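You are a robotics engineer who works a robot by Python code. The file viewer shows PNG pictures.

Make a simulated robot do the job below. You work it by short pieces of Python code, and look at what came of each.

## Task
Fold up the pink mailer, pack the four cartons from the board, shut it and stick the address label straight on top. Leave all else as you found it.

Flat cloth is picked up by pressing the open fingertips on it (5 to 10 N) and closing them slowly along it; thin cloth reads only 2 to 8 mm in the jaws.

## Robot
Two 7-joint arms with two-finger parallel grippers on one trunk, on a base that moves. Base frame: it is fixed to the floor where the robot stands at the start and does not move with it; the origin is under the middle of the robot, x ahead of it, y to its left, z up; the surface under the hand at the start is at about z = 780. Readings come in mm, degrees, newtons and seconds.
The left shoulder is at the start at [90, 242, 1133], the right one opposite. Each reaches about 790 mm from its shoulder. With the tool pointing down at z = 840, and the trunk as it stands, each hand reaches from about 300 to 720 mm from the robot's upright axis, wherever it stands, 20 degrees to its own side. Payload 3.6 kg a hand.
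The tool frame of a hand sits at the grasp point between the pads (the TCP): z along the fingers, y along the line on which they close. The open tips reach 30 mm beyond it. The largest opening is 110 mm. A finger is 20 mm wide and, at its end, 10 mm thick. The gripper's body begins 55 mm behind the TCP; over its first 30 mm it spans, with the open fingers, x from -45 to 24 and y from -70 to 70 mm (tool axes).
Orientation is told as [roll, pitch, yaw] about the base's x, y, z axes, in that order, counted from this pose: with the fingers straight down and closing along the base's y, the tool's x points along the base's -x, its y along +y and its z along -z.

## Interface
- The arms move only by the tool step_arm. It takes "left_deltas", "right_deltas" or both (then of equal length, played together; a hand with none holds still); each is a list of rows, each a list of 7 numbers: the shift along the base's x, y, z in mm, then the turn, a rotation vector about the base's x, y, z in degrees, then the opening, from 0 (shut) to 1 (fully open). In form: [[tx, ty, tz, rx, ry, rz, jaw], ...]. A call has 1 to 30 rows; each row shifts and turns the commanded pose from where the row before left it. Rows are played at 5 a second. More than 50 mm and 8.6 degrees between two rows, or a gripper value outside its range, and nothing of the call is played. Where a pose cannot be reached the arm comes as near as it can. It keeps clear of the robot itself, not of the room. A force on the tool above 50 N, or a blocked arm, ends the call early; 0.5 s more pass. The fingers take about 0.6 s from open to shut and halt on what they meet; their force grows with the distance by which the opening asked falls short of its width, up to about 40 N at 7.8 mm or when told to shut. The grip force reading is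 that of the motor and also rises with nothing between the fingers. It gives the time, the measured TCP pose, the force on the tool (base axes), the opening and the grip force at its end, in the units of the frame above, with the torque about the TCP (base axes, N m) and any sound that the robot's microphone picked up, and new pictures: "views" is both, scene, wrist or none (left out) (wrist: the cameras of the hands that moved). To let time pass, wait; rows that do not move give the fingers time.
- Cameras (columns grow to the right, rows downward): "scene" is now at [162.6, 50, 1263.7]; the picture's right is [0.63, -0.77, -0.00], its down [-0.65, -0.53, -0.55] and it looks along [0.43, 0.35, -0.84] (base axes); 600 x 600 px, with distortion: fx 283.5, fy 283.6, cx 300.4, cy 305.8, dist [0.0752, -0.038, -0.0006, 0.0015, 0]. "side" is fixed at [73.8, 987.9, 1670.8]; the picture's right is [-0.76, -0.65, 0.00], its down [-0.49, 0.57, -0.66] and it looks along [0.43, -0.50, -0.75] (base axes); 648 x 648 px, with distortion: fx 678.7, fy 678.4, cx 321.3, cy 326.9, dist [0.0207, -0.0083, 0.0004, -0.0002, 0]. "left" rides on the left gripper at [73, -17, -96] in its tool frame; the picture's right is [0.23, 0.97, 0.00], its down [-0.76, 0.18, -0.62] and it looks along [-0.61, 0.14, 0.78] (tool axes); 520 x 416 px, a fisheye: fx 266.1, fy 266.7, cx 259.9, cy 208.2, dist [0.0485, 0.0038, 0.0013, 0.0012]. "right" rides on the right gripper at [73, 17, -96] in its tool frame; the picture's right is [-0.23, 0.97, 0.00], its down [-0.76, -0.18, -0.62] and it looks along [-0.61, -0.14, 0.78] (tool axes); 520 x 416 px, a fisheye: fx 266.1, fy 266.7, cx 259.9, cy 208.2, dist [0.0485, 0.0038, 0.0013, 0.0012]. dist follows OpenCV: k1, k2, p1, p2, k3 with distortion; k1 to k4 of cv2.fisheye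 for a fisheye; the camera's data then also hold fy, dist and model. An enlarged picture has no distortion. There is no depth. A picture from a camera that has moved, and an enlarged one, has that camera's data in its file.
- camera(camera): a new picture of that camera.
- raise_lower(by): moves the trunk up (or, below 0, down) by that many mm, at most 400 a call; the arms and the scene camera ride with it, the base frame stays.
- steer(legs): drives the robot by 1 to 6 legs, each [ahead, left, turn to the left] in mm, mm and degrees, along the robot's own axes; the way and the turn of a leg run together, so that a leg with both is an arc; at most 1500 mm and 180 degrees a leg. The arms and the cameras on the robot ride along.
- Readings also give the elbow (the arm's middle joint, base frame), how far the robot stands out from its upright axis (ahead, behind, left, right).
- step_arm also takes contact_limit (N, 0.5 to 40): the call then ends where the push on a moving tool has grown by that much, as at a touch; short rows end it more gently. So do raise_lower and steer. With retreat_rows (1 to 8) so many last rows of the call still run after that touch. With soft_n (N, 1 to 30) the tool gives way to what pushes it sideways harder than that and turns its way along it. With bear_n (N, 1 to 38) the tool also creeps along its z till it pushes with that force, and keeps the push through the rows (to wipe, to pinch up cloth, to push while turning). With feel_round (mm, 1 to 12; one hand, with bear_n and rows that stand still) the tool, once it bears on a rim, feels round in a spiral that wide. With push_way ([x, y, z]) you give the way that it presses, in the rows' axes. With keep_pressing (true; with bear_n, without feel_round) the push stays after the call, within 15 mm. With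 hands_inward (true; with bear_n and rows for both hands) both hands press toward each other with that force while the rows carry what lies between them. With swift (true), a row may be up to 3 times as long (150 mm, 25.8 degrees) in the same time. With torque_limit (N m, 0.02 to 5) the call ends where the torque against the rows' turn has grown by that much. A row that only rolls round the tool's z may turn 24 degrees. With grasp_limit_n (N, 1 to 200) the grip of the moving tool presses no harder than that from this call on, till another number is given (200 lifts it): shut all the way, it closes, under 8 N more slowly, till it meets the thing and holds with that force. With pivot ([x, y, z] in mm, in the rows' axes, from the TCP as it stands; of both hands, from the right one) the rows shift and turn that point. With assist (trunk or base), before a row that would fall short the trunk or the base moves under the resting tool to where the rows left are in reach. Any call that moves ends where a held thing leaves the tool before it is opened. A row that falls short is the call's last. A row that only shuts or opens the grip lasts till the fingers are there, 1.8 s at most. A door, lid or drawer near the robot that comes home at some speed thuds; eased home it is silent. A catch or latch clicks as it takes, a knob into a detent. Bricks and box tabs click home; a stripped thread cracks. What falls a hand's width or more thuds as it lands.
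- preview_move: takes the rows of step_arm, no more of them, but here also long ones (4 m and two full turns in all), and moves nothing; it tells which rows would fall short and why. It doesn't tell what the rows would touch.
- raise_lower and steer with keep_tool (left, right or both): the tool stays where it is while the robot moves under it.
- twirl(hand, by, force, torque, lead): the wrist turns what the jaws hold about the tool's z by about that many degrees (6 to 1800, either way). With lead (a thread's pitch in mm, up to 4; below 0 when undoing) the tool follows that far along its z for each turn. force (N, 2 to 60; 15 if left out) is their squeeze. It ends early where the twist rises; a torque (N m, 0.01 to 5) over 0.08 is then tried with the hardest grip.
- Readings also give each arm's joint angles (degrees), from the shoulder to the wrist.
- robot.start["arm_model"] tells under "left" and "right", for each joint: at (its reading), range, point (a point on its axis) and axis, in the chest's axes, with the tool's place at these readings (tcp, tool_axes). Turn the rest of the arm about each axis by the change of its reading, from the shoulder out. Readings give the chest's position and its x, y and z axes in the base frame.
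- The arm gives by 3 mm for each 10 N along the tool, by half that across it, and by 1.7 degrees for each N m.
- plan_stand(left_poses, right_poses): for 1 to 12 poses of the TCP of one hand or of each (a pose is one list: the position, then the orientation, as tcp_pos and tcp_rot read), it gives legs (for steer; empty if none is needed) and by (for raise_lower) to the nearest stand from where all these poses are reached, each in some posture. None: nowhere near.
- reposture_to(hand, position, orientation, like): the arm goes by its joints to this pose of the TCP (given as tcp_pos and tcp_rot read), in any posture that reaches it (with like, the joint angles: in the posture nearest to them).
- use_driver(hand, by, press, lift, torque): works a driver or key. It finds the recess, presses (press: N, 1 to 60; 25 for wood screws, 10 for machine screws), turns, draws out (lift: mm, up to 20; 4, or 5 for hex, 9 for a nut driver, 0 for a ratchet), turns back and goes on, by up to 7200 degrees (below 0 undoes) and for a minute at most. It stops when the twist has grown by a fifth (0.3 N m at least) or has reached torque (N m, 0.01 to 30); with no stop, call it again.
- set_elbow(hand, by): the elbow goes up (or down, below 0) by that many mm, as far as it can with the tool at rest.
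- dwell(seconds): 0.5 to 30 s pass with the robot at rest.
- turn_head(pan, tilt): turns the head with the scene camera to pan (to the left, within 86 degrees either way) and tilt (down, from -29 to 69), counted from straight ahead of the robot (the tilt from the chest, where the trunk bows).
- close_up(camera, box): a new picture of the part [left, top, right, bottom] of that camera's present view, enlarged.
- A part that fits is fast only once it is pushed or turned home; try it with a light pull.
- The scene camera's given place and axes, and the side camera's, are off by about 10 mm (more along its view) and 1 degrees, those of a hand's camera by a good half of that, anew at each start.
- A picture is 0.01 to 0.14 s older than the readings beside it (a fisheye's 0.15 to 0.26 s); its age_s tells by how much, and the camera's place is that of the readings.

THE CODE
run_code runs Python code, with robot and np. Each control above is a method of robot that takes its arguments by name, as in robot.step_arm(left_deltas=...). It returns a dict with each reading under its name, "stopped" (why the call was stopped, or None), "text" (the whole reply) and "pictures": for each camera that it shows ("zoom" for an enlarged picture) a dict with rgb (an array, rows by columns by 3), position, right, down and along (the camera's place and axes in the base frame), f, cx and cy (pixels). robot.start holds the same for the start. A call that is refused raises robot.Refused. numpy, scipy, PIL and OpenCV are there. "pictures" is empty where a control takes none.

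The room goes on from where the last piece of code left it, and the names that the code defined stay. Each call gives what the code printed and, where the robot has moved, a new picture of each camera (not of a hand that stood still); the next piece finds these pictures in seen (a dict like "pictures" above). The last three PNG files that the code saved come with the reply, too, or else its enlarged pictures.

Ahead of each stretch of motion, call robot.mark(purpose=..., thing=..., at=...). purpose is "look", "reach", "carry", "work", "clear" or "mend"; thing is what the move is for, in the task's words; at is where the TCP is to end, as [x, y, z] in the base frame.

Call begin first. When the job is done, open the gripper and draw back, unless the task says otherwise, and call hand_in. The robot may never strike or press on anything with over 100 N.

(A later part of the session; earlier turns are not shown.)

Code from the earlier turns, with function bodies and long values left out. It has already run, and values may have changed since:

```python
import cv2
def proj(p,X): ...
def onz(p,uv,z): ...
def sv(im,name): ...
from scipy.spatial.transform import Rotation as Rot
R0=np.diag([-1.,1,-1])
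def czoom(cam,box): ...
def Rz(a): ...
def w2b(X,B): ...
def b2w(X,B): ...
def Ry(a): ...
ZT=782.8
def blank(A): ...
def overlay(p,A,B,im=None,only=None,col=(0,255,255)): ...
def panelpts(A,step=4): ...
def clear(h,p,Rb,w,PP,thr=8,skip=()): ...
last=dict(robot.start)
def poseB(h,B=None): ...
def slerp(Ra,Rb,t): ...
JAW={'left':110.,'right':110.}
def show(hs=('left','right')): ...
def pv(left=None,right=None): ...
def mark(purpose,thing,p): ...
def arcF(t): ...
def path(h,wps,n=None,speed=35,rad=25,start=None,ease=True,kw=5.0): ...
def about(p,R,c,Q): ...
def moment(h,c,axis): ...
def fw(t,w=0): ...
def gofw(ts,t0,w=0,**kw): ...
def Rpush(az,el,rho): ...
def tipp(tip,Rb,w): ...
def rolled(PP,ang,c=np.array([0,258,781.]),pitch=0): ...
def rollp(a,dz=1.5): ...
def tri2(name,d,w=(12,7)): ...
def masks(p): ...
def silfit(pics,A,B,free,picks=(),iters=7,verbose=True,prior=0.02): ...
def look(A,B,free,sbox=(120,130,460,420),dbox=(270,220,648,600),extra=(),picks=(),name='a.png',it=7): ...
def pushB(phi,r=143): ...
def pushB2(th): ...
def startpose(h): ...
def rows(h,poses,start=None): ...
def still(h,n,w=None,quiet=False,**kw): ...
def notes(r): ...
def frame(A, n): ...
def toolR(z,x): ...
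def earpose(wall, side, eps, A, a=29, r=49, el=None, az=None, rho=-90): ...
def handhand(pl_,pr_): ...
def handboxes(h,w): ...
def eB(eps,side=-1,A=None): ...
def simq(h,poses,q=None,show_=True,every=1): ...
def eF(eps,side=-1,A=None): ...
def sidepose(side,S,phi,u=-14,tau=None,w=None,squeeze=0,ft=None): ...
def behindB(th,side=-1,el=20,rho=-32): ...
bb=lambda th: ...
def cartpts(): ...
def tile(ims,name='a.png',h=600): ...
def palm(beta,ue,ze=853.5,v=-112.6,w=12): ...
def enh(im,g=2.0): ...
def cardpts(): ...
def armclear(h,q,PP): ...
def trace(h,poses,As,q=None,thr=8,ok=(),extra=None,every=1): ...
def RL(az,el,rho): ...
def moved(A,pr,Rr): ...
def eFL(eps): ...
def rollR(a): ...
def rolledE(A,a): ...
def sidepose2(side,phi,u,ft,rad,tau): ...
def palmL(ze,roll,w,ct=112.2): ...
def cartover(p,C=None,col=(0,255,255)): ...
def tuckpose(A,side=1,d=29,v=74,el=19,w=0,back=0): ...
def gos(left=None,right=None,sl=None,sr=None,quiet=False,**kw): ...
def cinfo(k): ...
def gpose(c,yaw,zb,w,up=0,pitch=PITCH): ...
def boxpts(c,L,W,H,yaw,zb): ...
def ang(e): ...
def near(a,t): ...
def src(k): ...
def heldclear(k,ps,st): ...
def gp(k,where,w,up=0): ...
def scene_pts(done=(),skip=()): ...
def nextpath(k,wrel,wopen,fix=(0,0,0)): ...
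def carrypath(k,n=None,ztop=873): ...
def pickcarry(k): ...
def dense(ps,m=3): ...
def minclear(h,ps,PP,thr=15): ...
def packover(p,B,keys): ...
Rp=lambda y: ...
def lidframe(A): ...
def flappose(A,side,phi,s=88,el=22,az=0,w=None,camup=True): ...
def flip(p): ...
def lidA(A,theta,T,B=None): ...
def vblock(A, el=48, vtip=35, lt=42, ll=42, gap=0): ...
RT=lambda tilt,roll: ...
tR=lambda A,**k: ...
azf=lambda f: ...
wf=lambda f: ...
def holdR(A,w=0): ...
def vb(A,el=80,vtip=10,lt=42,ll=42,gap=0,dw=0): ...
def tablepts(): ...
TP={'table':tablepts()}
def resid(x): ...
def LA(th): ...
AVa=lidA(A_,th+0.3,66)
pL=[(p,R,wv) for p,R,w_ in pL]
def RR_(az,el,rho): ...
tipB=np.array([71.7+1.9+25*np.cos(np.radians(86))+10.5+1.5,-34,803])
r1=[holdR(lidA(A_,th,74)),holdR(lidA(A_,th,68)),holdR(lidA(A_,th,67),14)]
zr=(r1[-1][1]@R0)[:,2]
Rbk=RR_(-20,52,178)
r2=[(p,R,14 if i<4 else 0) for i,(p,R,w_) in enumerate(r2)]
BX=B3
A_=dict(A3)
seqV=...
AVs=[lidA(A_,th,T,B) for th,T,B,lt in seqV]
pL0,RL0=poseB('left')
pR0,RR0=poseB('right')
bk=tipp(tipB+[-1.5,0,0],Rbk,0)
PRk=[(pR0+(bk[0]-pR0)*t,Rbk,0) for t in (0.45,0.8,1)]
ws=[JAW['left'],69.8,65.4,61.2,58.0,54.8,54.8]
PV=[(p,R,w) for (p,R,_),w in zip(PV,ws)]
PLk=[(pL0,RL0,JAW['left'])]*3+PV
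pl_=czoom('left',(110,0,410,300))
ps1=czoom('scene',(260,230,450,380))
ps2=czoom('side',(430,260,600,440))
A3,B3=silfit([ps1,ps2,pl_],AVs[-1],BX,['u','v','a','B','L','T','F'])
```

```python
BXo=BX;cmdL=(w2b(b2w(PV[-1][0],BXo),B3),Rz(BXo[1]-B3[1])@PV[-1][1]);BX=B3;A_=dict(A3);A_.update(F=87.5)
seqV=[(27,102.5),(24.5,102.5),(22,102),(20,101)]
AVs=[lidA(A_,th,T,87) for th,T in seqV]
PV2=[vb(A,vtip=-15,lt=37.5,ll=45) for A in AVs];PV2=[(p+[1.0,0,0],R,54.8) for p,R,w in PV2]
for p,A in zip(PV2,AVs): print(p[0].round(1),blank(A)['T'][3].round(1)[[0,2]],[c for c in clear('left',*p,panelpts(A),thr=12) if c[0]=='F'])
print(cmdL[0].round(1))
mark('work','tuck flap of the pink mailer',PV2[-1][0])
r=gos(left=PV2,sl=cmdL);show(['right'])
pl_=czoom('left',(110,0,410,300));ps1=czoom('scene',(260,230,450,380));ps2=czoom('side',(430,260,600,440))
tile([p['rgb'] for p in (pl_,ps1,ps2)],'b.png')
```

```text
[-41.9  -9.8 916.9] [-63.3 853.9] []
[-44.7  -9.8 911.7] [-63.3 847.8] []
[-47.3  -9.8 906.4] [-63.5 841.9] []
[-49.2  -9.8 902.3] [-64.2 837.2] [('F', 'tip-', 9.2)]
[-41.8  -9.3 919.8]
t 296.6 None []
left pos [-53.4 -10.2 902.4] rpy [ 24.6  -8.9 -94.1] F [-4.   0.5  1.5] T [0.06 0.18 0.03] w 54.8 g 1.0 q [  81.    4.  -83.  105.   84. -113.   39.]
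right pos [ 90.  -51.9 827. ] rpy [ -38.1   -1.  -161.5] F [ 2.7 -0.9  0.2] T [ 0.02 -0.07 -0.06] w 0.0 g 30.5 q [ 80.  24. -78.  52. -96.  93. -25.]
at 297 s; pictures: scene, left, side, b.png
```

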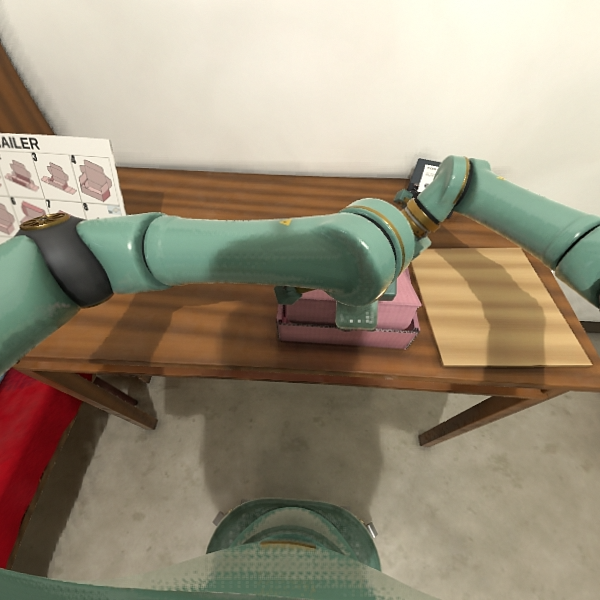

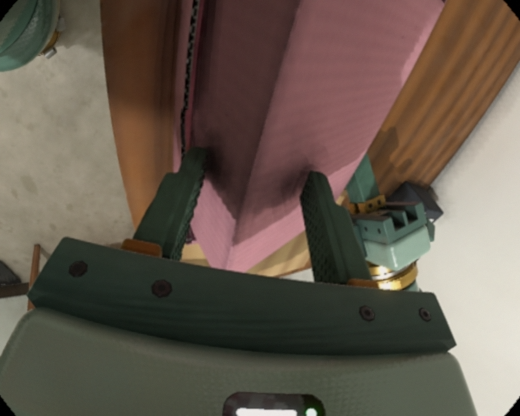

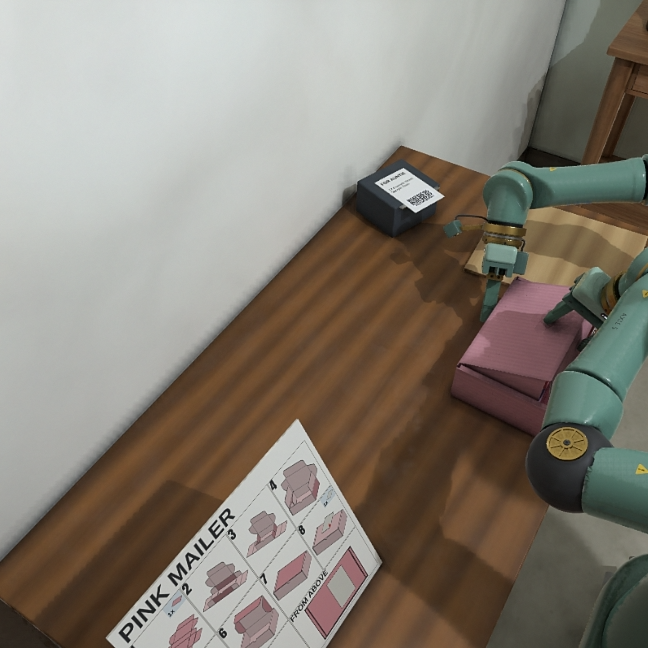

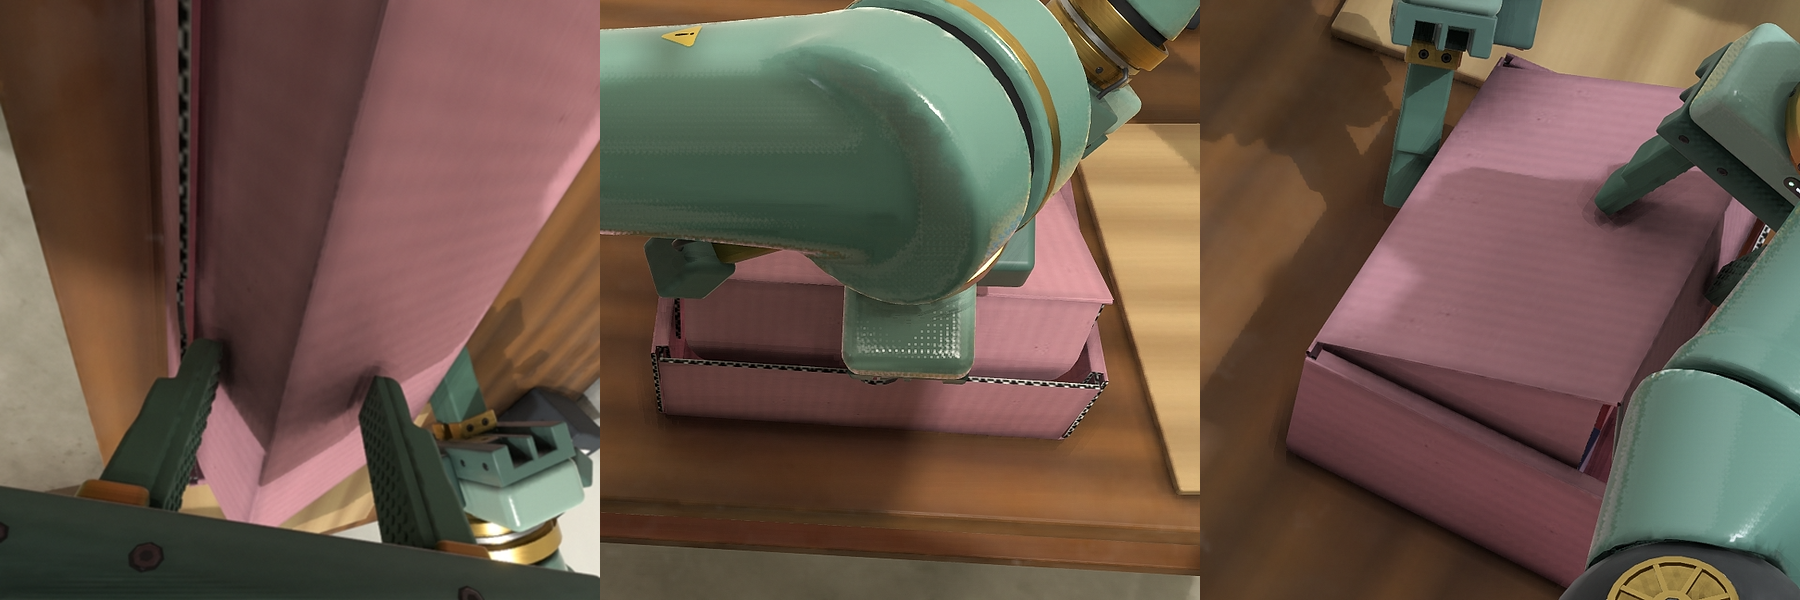

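```python
def lidpush(th,tilt,w,ll=45,B=86.5):
    fL,_=frame(lidA(A_,th,95,B),'L');a=fL([279.5-ll,-15,ZT-2.3]);t=np.radians(tilt);e=np.radians(80)
    y=np.array([np.cos(t),0,np.sin(t)]);bis=np.array([-np.sin(t),0,np.cos(t)])
    z=-np.array([0,1,0])*np.cos(e)-bis*np.sin(e);x=np.array([0,1,0])*np.sin(e)-bis*np.cos(e);R=np.stack([x,np.cross(z,x),z],1)
    return tipp(a-y*w/2+bis*10*np.cos(e),R@R0.T,w)
chk=lidpush(20,24.5,54.8,B=87);print(chk[0].round(1),PV2[-1][0].round(1),Rot.from_matrix(chk[1]@PV2[-1][1].T).as_rotvec(degrees=True).round(1))
seqP=[(19,23,54.8),(18.3,19,70),(17.5,15,86),(16,14,86),(13,14,86),(9.5,14,86),(6,14,86),(3,14,86),(0.5,14,86),(-1.3,14,86),(-2.3,14,86),(-2.3,14,86)]
PP_=[lidpush(*s) for s in seqP]
for s,p in list(zip(seqP,PP_))[::2]: print(s,p[0].round(1),[c for c in clear('left',*p,panelpts({**lidA(A_,s[0],90+s[0]*0.5,86),'F':84}),thr=12) if c[0] in('F','T')],handhand(p,(*poseB('right'),0))[0])
mark('work','lid of the pink mailer',PP_[-1][0])
r=gos(left=PP_,sl=PV2[-1]);show(['right'])
pl_=czoom('left',(110,0,410,300));ps1=czoom('scene',(260,230,450,380));ps2=czoom('side',(430,260,600,440))
tile([p['rgb'] for p in (pl_,ps1,ps2)],'b.png')
```

```text
[-49.8  -9.8 902.5] [-49.2  -9.8 902.3] [-0.  0.  0.]
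(19, 23, 54.8) [-49.3  -9.8 901.9] [('F', 'tip-', 11.0), ('T', 'tip-', 2.9)] 73.9
(17.5, 15, 86) [-62.3  -9.8 900.6] [] 73.8
(13, 14, 86) [-64.   -9.8 894.4] [] 75.4
(6, 14, 86) [-66.1  -9.8 883.2] [] 78.8
(0.5, 14, 86) [-66.8  -9.8 874.2] [] 81.7
(-2.3, 14, 86) [-66.9  -9.8 869.7] [] 83.0
t 299.2 None []
left pos [-67.3  -9.4 870.8] rpy [ 14.7  -9.6 -92.4] F [0.3 1.1 3.4] T [-0.02 -0.14  0.01] w 85.8 g 0.9 q [  78.    4.  -82.  101.   88. -109.   35.]
right pos [ 89.4 -51.6 826.7] rpy [ -38.1   -1.3 -161.5] F [-0.   0.6  0. ] T [0.03 0.03 0.02] w 0.0 g 30.7 q [ 80.  24. -78.  52. -96.  93. -25.]
at 299 s; pictures: scene, left, side, b.png
```

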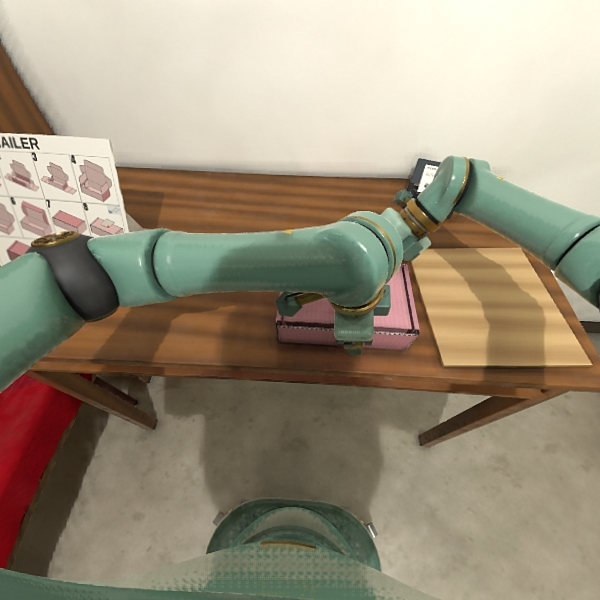

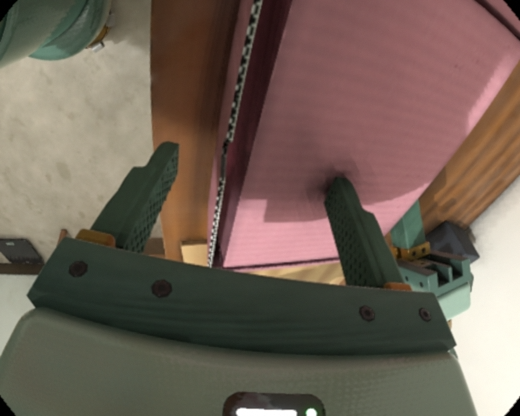

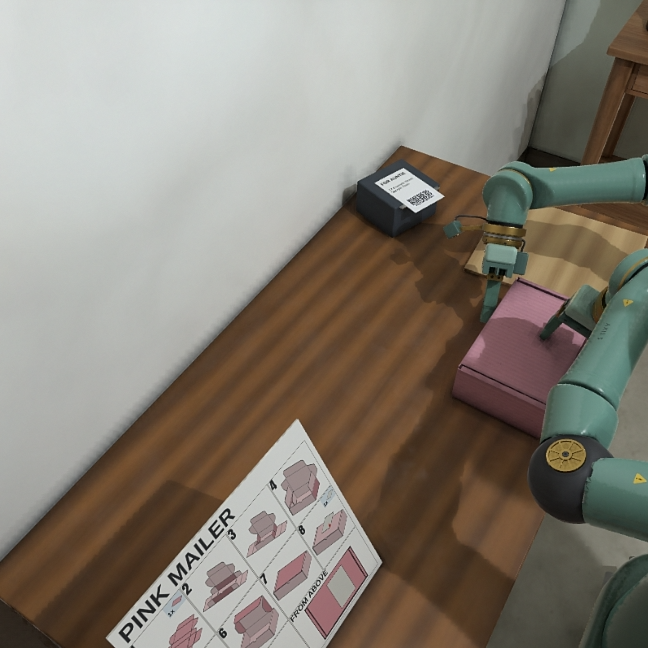

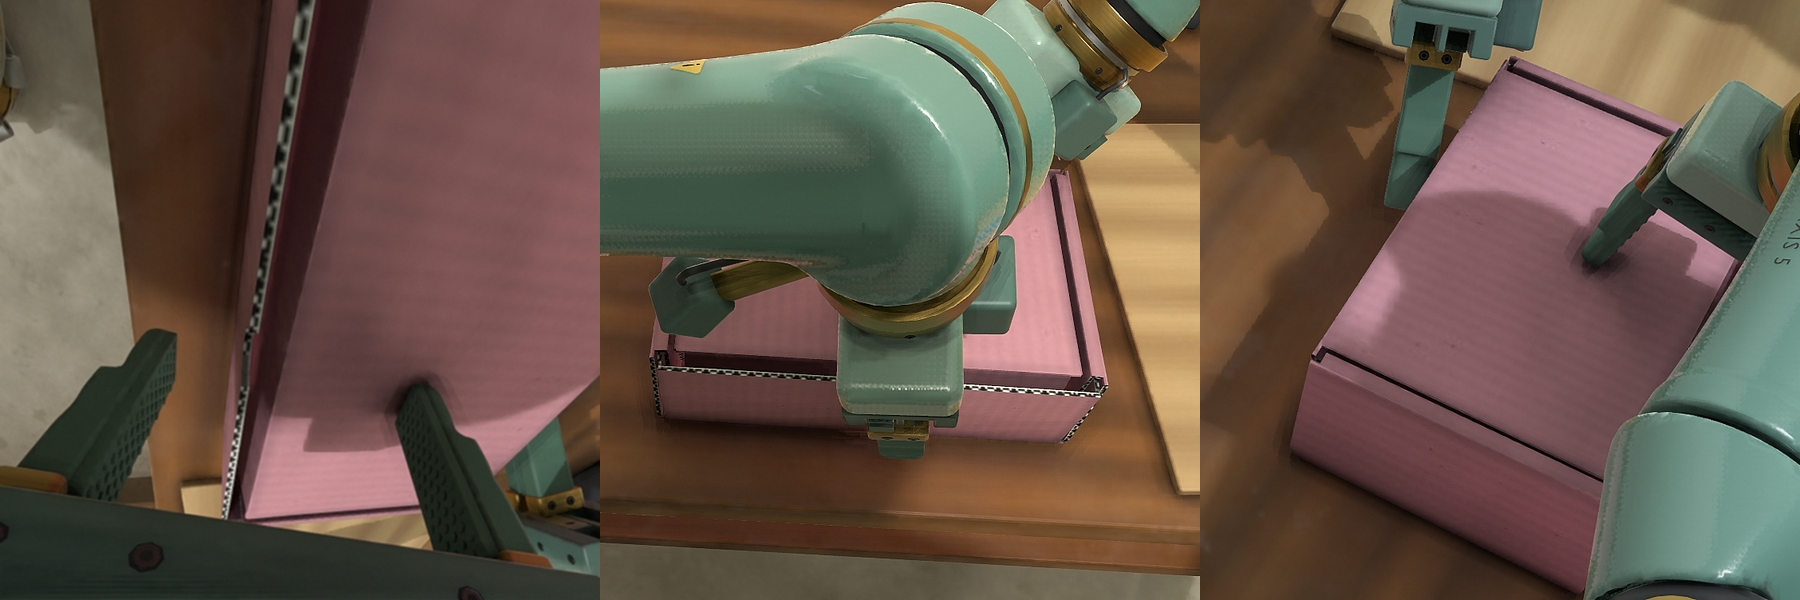

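```python
A4=lidA({**A_,'F':84,'dl':89,'dr':89},-1,85,86.5)
pl_=czoom('left',(130,0,410,280));pr_=czoom('right',(60,70,420,300));ps1=czoom('scene',(265,245,435,365));ps2=czoom('side',(440,270,600,440))
A5,B5=silfit([ps1,ps2,pl_,pr_],A4,BX,['u','v','a','B','L','F']);print(w2b(B5[0],BX),B5[1]-BX[1])
only=['F','B','L','Sl','Sr','Ml','Mr']
tile([overlay(p,A5,B5,only=only) for p in (pl_,pr_)],'a.png');tile([overlay(p,A5,B5,only=only) for p in (ps1,ps2)],'b.png')
```

```text
fit {'u': -1.7, 'v': -0.6, 'a': 0.2, 'B': 88.0, 'L': 92.3, 'F': 81.4} sd [0.1 0.1 0.1 0.2 0.2 0.5] med 0.87 B in B0 [ -55.3 -119.2    0. ] -0.91
[-1.67 -0.57  0.  ] 0.22776437195056243
at 299 s; pictures: a.png, b.png
```

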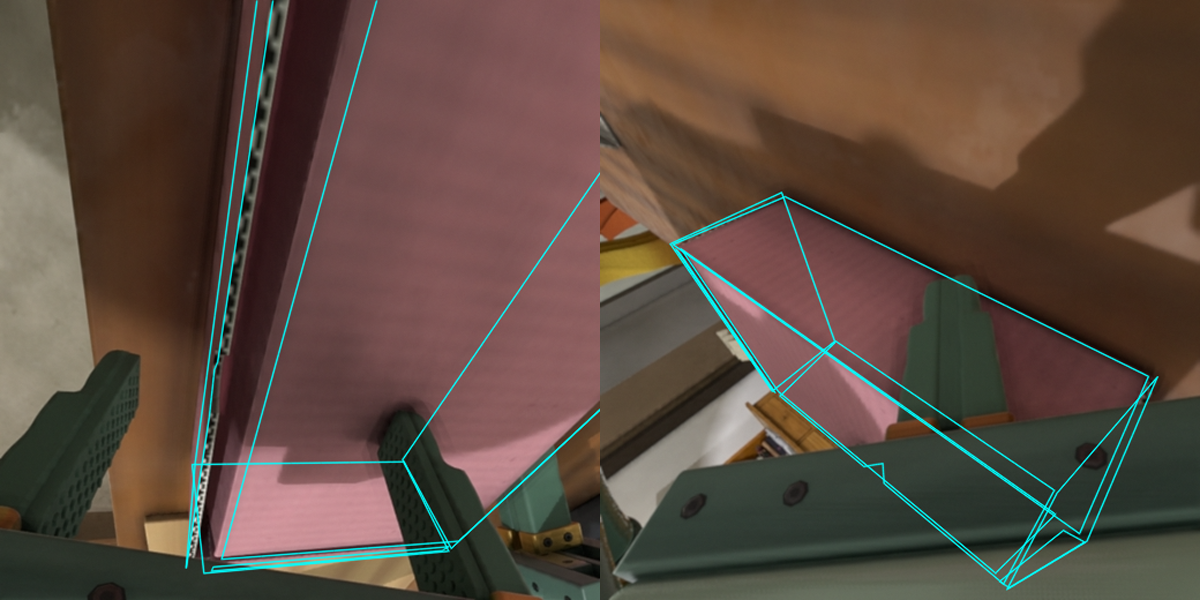

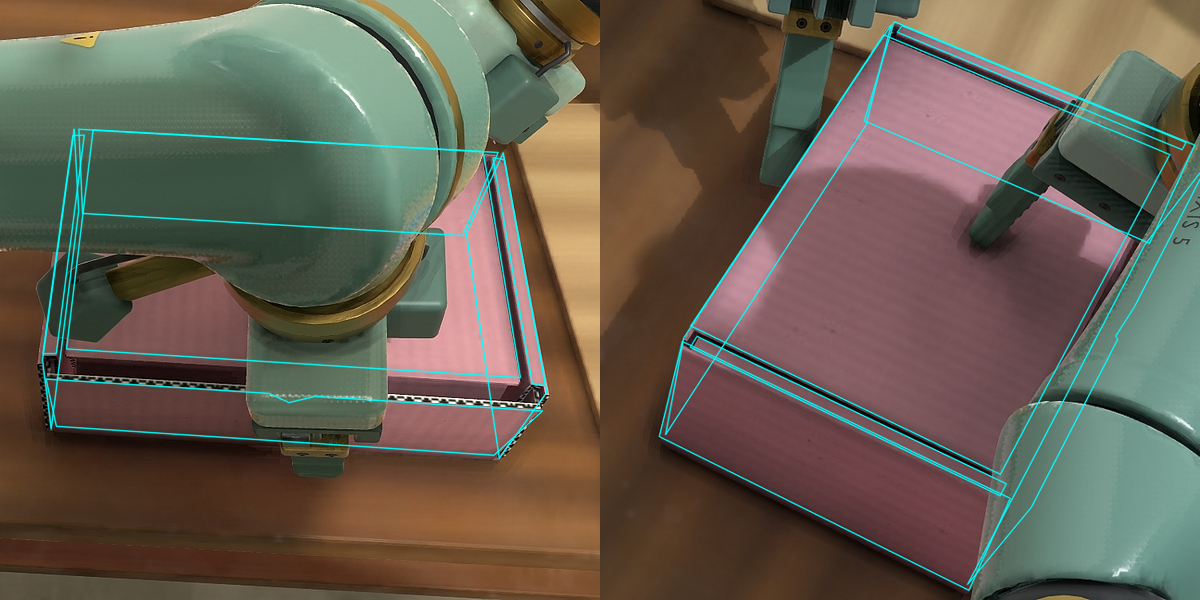

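```python
PS=[lidpush(-2.3,14,w) for w in (76,66,60,56,52.5,52.5)]
mark('work','front wall of the pink mailer',PS[-1][0])
r=gos(left=PS,sl=PP_[-1]);show(['right'])
pl_=czoom('left',(130,0,410,280));ps1=czoom('scene',(265,245,435,365));ps2=czoom('side',(440,270,600,440))
tile([p['rgb'] for p in (pl_,ps1,ps2)],'b.png')
```

```text
t 300.5 None []
left pos [-53.4 -10.3 873.3] rpy [ 14.2  -9.6 -92.6] F [-5.3  0.4  0.6] T [0.02 0.1  0.  ] w 53.2 g 1.9 q [  78.    4.  -81.   98.   89. -108.   31.]
right pos [ 90.3 -51.4 828.5] rpy [ -38.    -1.  -161.6] F [ 5.8 -1.1 -0.5] T [-0.04 -0.05 -0.13] w 0.0 g 30.2 q [ 80.  24. -78.  52. -96.  92. -25.]
at 301 s; pictures: scene, left, side, b.png
```

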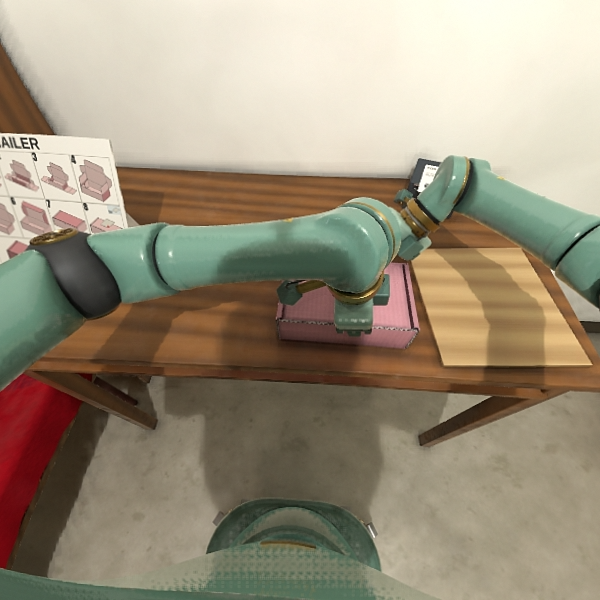

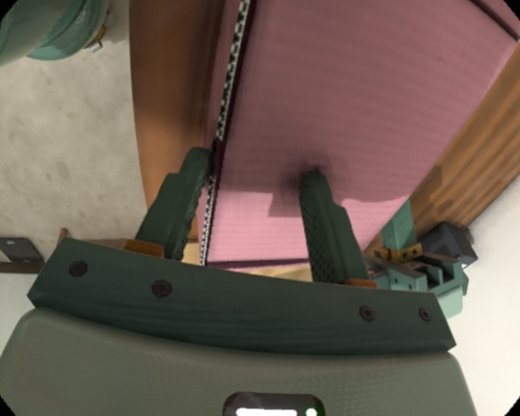

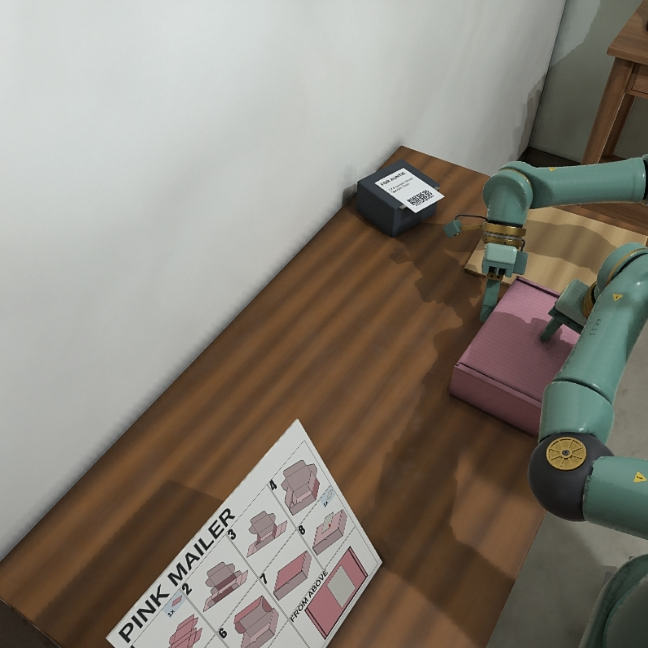

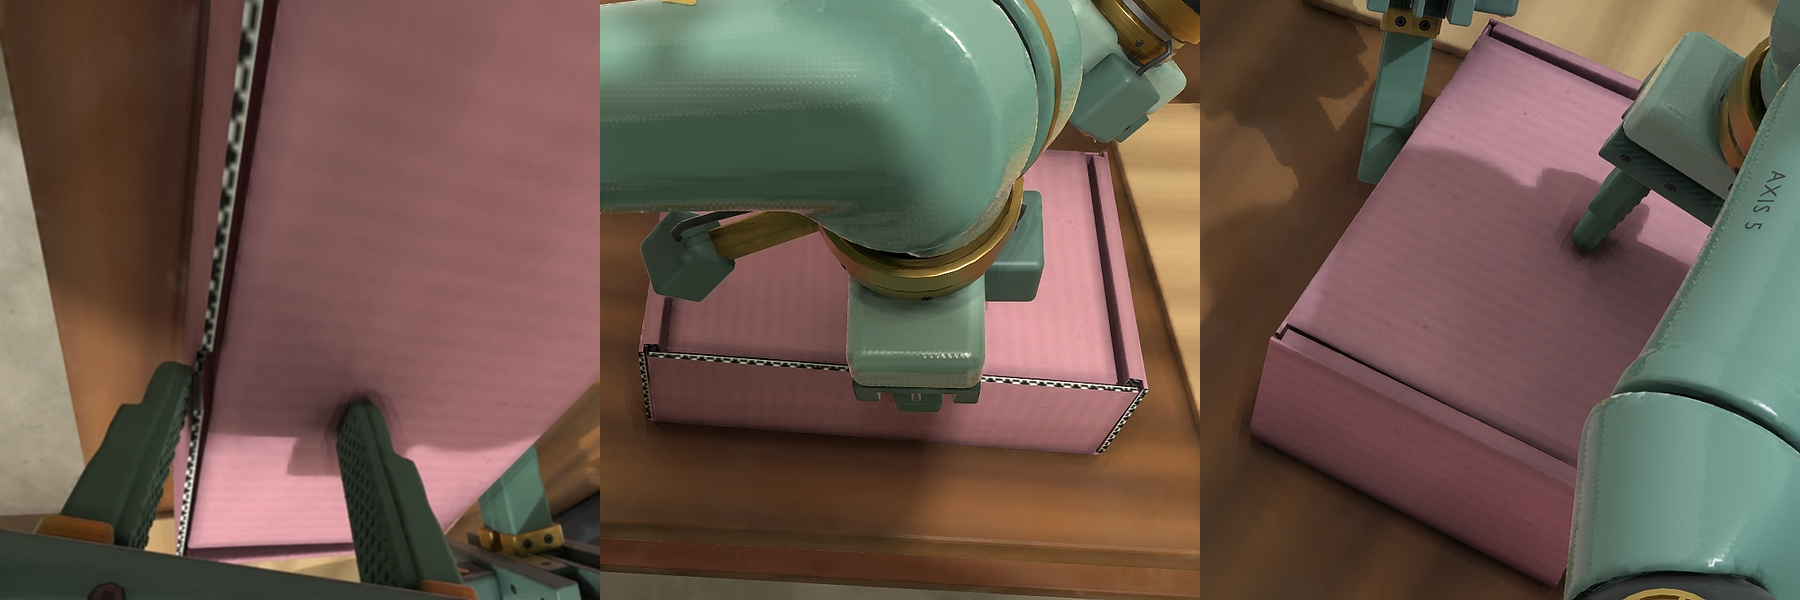

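```python
c1=czoom('side',(260,500,390,630));c2=czoom('side',(345,150,455,260));c3=czoom('scene',(0,130,170,300))
tile([c1['rgb'],c2['rgb']],'a.png');tile([c3['rgb']],'b.png')
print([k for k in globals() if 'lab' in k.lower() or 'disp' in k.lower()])
```

```text
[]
at 301 s; pictures: a.png, b.png
```

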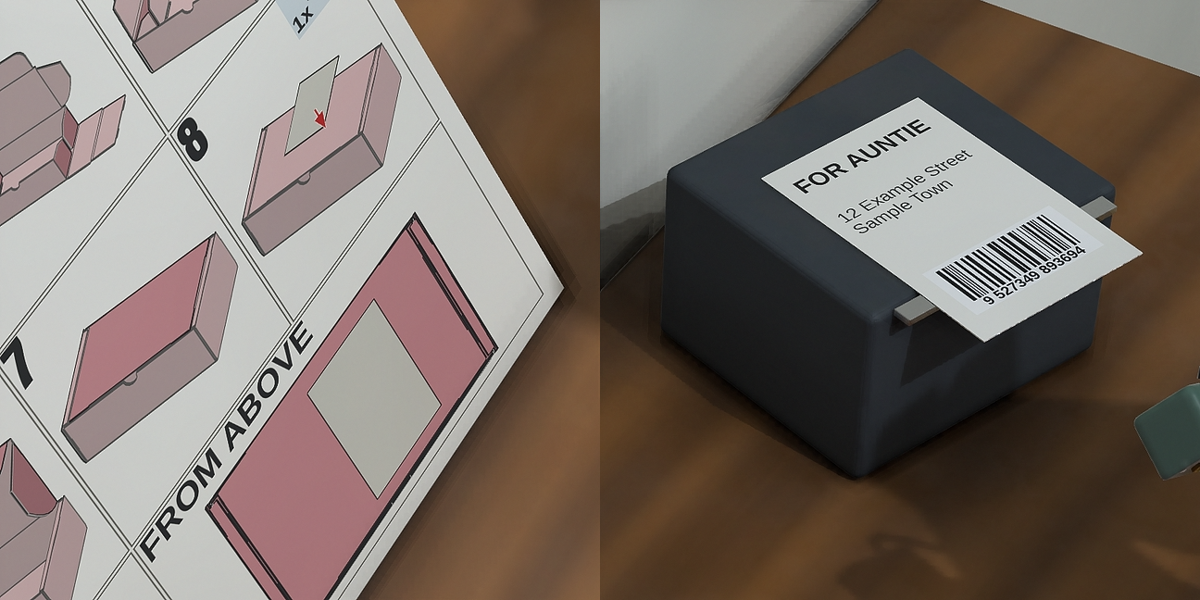

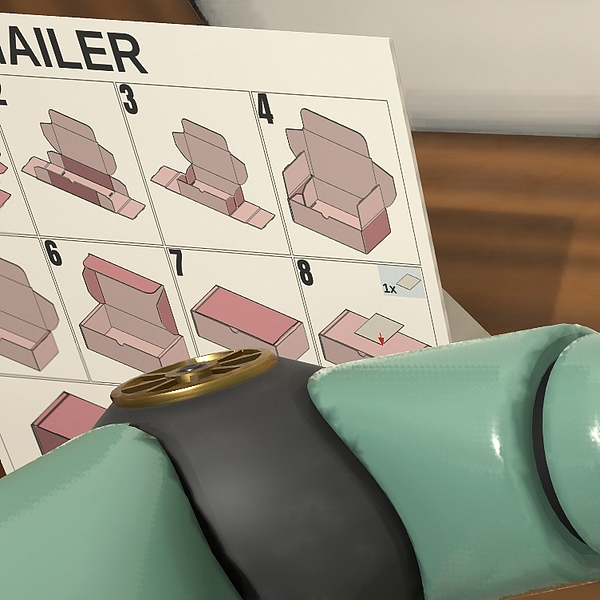

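```python
c1=czoom('side',(285,535,385,645));sv(c1['rgb'],'a.png');print(c1['rgb'].shape)
```

```text
(648, 648, 3)
at 301 s; pictures: a.png
```

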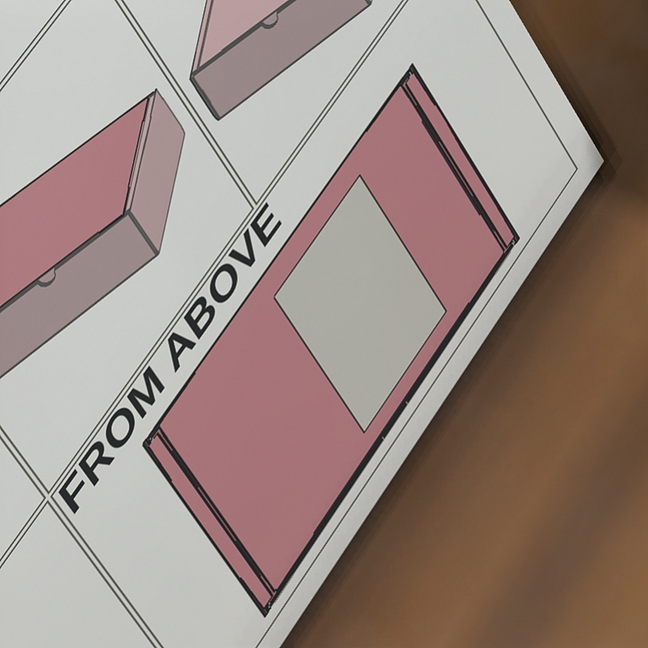

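```python
srcp=np.float32([[143,444],[413,64],[519,239],[265,616]]);dstp=np.float32([[73.4,116.5],[73.4,-116.5],[-73.1,-116.5],[-73.1,116.5]])
Hm_=cv2.getPerspectiveTransform(srcp,dstp)
print(cv2.perspectiveTransform(np.float32([[[274,297],[360,176],[446,311],[365,432]]]),Hm_).round(1))
LABW=np.array([[701.3,111.9,854],[687.5,37.4,854],[575.9,58.0,854],[589.6,132.7,854]])
cs=czoom('side',(345,150,455,260));im=np.ascontiguousarray(cs['rgb']).astype(np.uint8)
cv2.polylines(im,[np.round(proj(cs,LABW)*16).astype(np.int32)],True,(0,255,255),1,cv2.LINE_AA,4);sv(im,'a.png')
print(w2b(LABW,BX).round(1))
```

```text
[[[ 57.6  18. ]
  [ 57.2 -57.4]
  [-56.8 -57.9]
  [-57.5  17.2]]]
[[ 402.5 -199.   854. ]
 [ 379.4 -271.1  854. ]
 [ 271.3 -236.5  854. ]
 [ 294.4 -164.2  854. ]]
at 301 s; pictures: a.png
```

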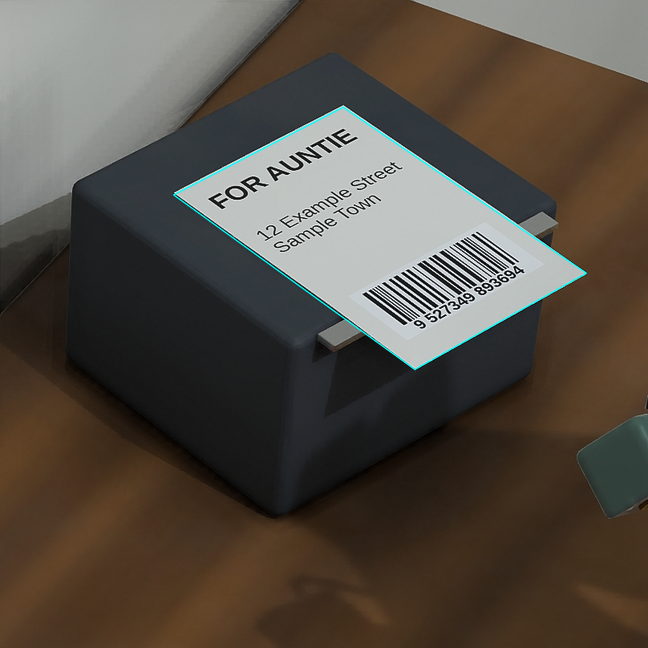

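```python
LB=w2b(LABW,BX);e_l=(LB[0]-LB[3]+LB[1]-LB[2])/2;Llen=np.linalg.norm(e_l);e_l/=Llen;yl=ang(e_l);cf=(LB[2]+LB[3])/2;print(cf.round(1),yl,Llen)
for z_ in (851.5,853):
    bar=w2b(onz(cs,np.array([[333,346.],[557,224]]),z_),BX);print(z_,((bar-cf)@e_l).round(1),((bar-cf)@np.cross([0,0,1],e_l)).round(1))
base_=w2b(onz(cs,np.array([[279,517.],[531,376],[66,361]]),780),BX);print(((base_-cf)@e_l).round(1),((base_-cf)@np.cross([0,0,1],e_l)).round(1))
def Rh(yaw,pitch=0):
    z=np.array([1.,0,0]);x=np.array([0,-1.,0]);R=np.stack([x,np.cross(z,x),z],1);return Rz(yaw)@Ry(pitch)@R@R0.T
PSI=2
def labgrip(back=0,w=0,ov=16,dz=0): 
    Rb=Rh(PSI);return tipp(cf+ov*e_l-back*(Rb@R0)[:,2]+[0,0,dz],Rb,w)
A6=lidA({**A_,'F':89,'dl':89,'dr':89},0,88,88)
dpts={'disp':boxpts(cf+e_l*(30+62),124,116,72,yl,780)}
EX={**TP,**dpts}
pR0,RR0=poseB('right')
w=[(pR0+[20,-8,22],RR0,0),(np.array([150,-150,900]),slerp(RR0,Rh(PSI),0.55),24),labgrip(back=62,w=24,dz=12)]
PRl=path('right',w,speed=40,rad=[14,50],kw=4.6);PRl=[(p,R,0 if i<4 else 24) for i,(p,R,w_) in enumerate(PRl)];print(len(PRl))
q=trace('right',PRl+[labgrip(w=24)],[A6]*40,thr=14,extra=EX,every=2);q=trace('right',[labgrip(w=24)],[A6],thr=20,extra=EX,q=q)
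# placing pose
def labplace(alpha,zf,uf=-57,vf=-20,yaw=0,w=0):
    g=labgrip();Q0=Rz(yl);Q1=Rz(yaw)@Ry(alpha);return (np.array([uf,vf,zf])+Q1@Q0.T@(g[0]-cf),Q1@Q0.T@g[1],w)
mids=[(np.array([170,-190,915]),Rh(PSI+3),0),(np.array([40,-110,925]),Rh(PSI+12,3),0),labplace(4,900),labplace(9,870)]
q=trace('right',mids,[A6]*4,thr=14,extra=EX,q=q)
pv(right=PRl[::2]+[labgrip(w=24)]+mids)
```

```text
[ 282.8 -200.4  854. ] -17.79603535629899 113.55268600962283
851.5 [26.2 25.8] [ 47.8 -51.2]
853 [24.9 24.5] [ 49.2 -49.7]
[ 33.5  32.6 138. ] [ 57.  -58.4  59.7]
19
0 [101. -56. 841.] [ 82  23 -79  48 -96  95 -28] [('B', 'tip+', 13.3), ('B', 'tip-', 10.9), ('B', 'fin-', 12.5), ('L', 'fin-', 13.2)] {} tb 
2 [115. -70. 856.] [ 82  26 -76  50 -94  91 -24] [] {} tb 
4 [122. -87. 865.] [ 76  34 -68  62 -92  78 -11] [] {} tb 
6 [ 131. -108.  877.] [ 69  41 -61  72 -90  63   2] [] {} tb 
8 [ 141. -128.  887.] [ 61  45 -55  81 -90  46  16] [] {} tb 
10 [ 153. -148.  891.] [ 54  48 -51  86 -95  27  36] [] {} tb 
12 [ 169. -169.  888.] [  45   44  -42   87 -122   16   66] [] {} tb 
14 [ 185. -186.  879.] [  34   29  -22   84 -143   17   72] [] {} tb 
16 [ 197. -199.  871.] [  32   15   -7   80 -150   15   66] [] {'table': 18} tb 
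18 [ 206. -208.  866.] [  32    5    2   76 -149   10   58] [] {'table': 6} tb 
0 [ 268. -206.  854.] [  48   12  -15   51 -130   -6   62] [('table', 'body', 10.7), ('disp', 'tip+', 10.6), ('disp', 'tip-', 17.6)] {'Sr': 28, 'Mr': 29, 'table': 5} tb 
0 [ 170 -190  915] [  28   -4   11   94 -154   29   45] [] {'Sr': 29} tb 
1 [  40 -110  925] [   6  -12    5  124 -162   45   41] [] {} tb 
2 [-69. -30. 901.] [ -17  -16  -10  134 -157   35   34] [] {} tb 
3 [-69. -30. 872.] [ -18  -17   -8  132 -159   38   34] [('F', 'tip+', 12.3), ('F', 'fin+', 6.7), ('L', 'tip+', 6.1), ('L', 'fin+', 4.3), ('T', 'tip+', 9.2), ('T', 'fin+', 4.2)] {} tb 
preview 15 every row is in reach
at 301 s; pictures: scene, side
```

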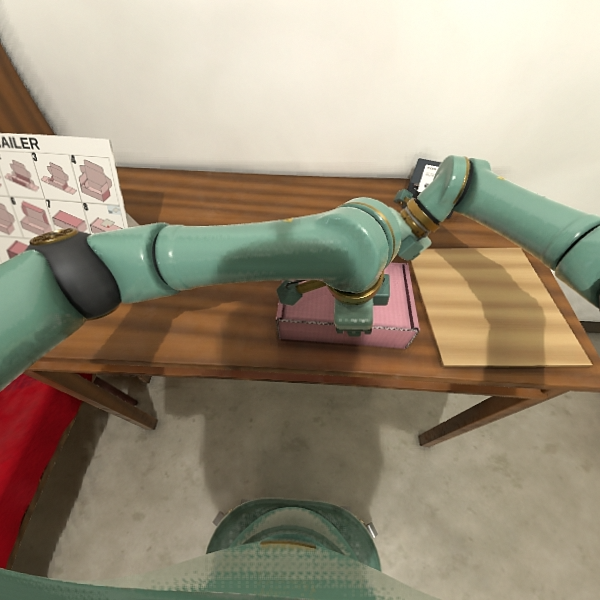

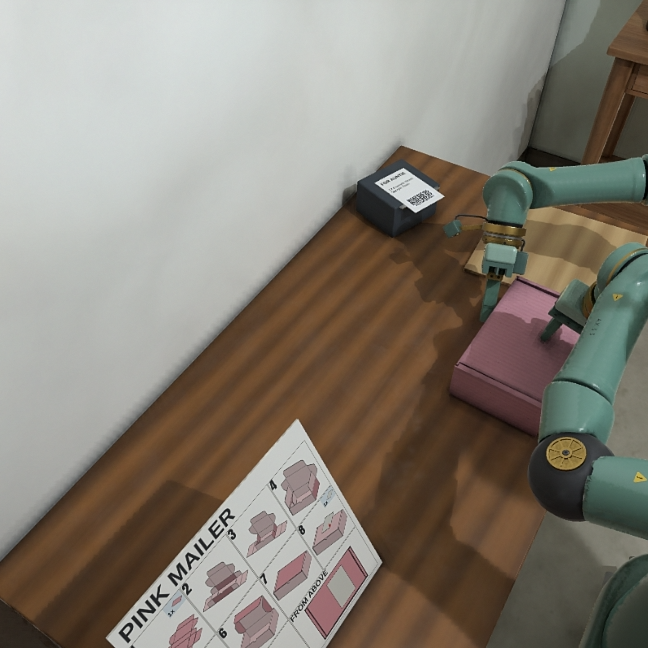

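```python
PSI=-4;PIT=11
def labgrip(back=0,w=0,ov=17,dz=0): 
    Rb=Rh(PSI,PIT);return tipp(cf+ov*e_l-back*Rz(PSI)@np.array([1.,0,0])+[0,0,dz-0.5*ov*np.sin(np.radians(PIT))],Rb,w)
w=[(pR0+[20,-8,24],RR0,0),(np.array([150,-150,905]),slerp(RR0,Rh(PSI,PIT),0.55),26),labgrip(back=52,w=26,dz=8)]
PRl=path('right',w,speed=40,rad=[14,50],kw=4.6);PRl=[(p,R,0 if i<4 else 26) for i,(p,R,w_) in enumerate(PRl)];print(len(PRl))
q=trace('right',PRl,[A6]*40,thr=14,extra=EX,every=2);q=trace('right',[labgrip(w=26)],[A6],thr=20,extra=EX,q=q)
def labplace(alpha,zf,uf=-57,vf=-20,yaw=0,w=0):
    Rb=Rz(yaw)@Ry(alpha)@Rh(PSI-yl,0);return tipp(np.array([uf,vf,zf])+Rz(yaw)@Ry(alpha)@np.array([17.,0,0]),Rb,w)
mids=[(np.array([170,-190,925]),Rh(PSI+3,11),0),(np.array([40,-110,935]),Rh(PSI+12,10),0),labplace(9,900),labplace(9,870)]
q=trace('right',mids,[A6]*4,thr=8,extra=EX,q=q)
pL0,RL0=poseB('left');RLw=Rz(-90)@Ry(-14)
PLl=[(pL0+[-6,0,1],RL0,68)]+path('left',[(pL0+[-8,4,50],RL0,68),(np.array([15,150,965]),RLw,0)],speed=30,rad=[25],start=(pL0+[-6,0,1],RL0,68))
PLl=[(p,R,68 if i<4 else 0) for i,(p,R,w_) in enumerate(PLl)];print(len(PLl))
print(min(handhand(a,b) for a,b in zip(PLl,PRl)));pv(left=PLl,right=PRl);pv(right=PRl[::2]+[labgrip(w=24)]+mids)
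```

```text
19
0 [101. -56. 842.] [ 82  23 -79  48 -96  95 -28] [('B', 'tip+', 13.0), ('B', 'tip-', 10.6), ('B', 'fin-', 12.2), ('L', 'fin-', 12.7)] {} tb 
2 [115. -69. 858.] [ 82  26 -76  51 -94  91 -23] [] {} tb 
4 [122. -86. 868.] [ 77  34 -69  63 -93  78  -7] [] {} tb 
6 [ 131. -108.  880.] [ 71  41 -63  74 -93  63   9] [] {} tb 
8 [ 141. -128.  891.] [ 65  46 -59  83 -98  47  30] [] {} tb 
10 [ 155. -147.  895.] [  59   49  -56   89 -115   32   60] [] {} tb 
12 [ 173. -166.  891.] [  49   43  -44   90 -147   31   87] [] {} tb 
14 [ 192. -181.  881.] [  34   15   -7   88 -164   42   63] [] {} tb 
16 [ 207. -192.  872.] [  38  -16   26   82 -164   41   25] SHORT 16.7 2.4 [] {'F': -5, 'L': 4, 'T': 8, 'eFr': -3, 'dr': 7, 'Sr': -7, 'Mr': -6, 'Ir': -2} tb 
18 [ 218. -200.  866.] [  45  -23   40   78 -164   32   19] SHORT 1.6 1.2 [] {'F': -14, 'L': -10, 'T': -8, 'eFr': -12, 'eBr': 23, 'dr': -8, 'Sr': -17, 'Mr': -15, 'Ir': -14} tb 
0 [ 270. -204.  858.] [  54  -17   41   59 -160   23   19] [('disp', 'tip+', 13.0), ('disp', 'tip-', 15.5)] {'F': -5, 'B': 24, 'L': -3, 'T': -1, 'eFr': -3, 'eBr': 15, 'dr': -2, 'Sr': -7, 'Mr': -6, 'Ir': -6} tb 
0 [ 170 -190  925] [  36  -23   31   96 -164   45   22] SHORT 8.4 6.6 [] {'F': 14, 'L': 21, 'T': 23, 'eFr': 16, 'dr': 25, 'Sr': 11, 'Mr': 14, 'Ir': 16} tb 
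1 [  40 -110  935] [   8  -23   11  125 -164   51   30] SHORT 9.7 6.6 [] {} tb 
2 [-69. -27. 902.] [ -20  -23  -10  135 -164   36   34] SHORT 4.5 2.7 [] {} tb 
3 [-69. -27. 872.] [ -20  -23  -10  131 -164   32   35] [('F', 'fin+', 6.7), ('L', 'tip+', 6.1), ('L', 'fin+', 4.3), ('T', 'fin+', 4.2)] {} tb 
9
(98.1, 'tip+', 'fin-')
preview 19 every row is in reach
preview 15 every row is in reach
at 301 s; pictures: scene, side
```

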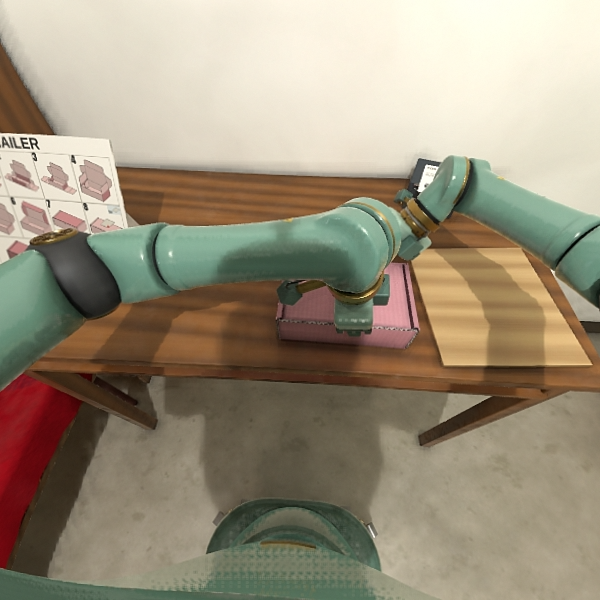

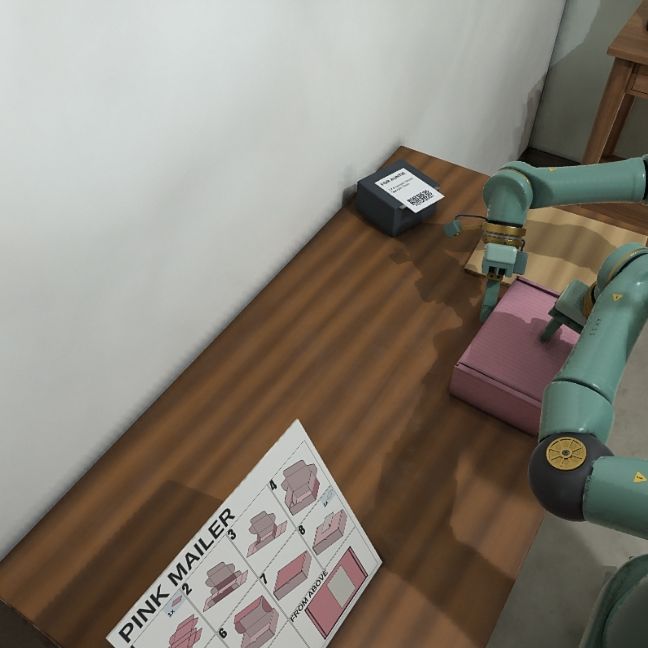

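```python
from PIL import Image
s=robot.camera(camera='scene')['pictures']['scene']; d=robot.camera(camera='side')['pictures']['side']
tile([s['rgb'],d['rgb']],'a.png',h=648)
```

```text
at 301 s; pictures: a.png
```

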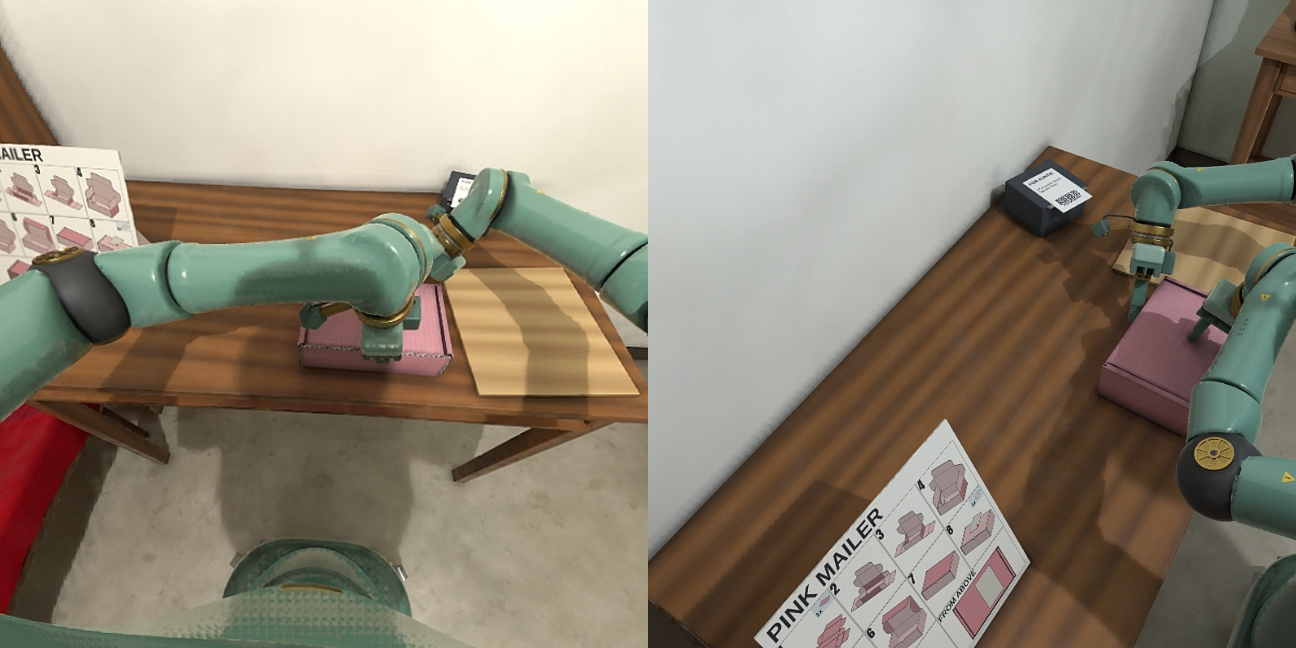

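```python
for k,v in robot.start['arm_model']['right'].items(): print(k,v)
z1=czoom('side',(345,150,455,260)); z2=czoom('side',(190,500,400,648))
tile([z1['rgb'],z2['rgb']],'a.png',h=600)
```

```text
at [112.96, 9.74, -90.4, 85.15, -115.83, 113.12, -141.53]
range [[-66.0, 170.0], [-23.0, 147.0], [-147.0, 147.0], [2.0, 144.0], [-164.0, 164.0], [-164.0, 164.0], [-172.0, 172.0]]
point [[19.3, -173.9, 0.1], [19.3, -241.9, 0.1], [104.2, -257.8, 36.2], [307.0, -266.0, 122.0], [354.6, -184.2, 141.5], [400.6, 5.3, 159.6], [411.4, 5.3, 105.6]]
axis [[0.0, -1.0, -0.0002], [0.3906, 0.0002, -0.9206], [0.9073, -0.1693, 0.3849], [-0.3895, 0.0066, 0.921], [0.2347, 0.9677, 0.0923], [-0.4299, 0.678, -0.5963], [0.1966, 0.0001, -0.9805]]
slides [False, False, False, False, False, False, False]
tcp [437.9, 5.4, -26.7]
tool_axes [[-0.9805, -0.0001, -0.1966], [-0.0001, 1.0, 0.0], [0.1966, 0.0001, -0.9805]]
at 301 s; pictures: a.png
```

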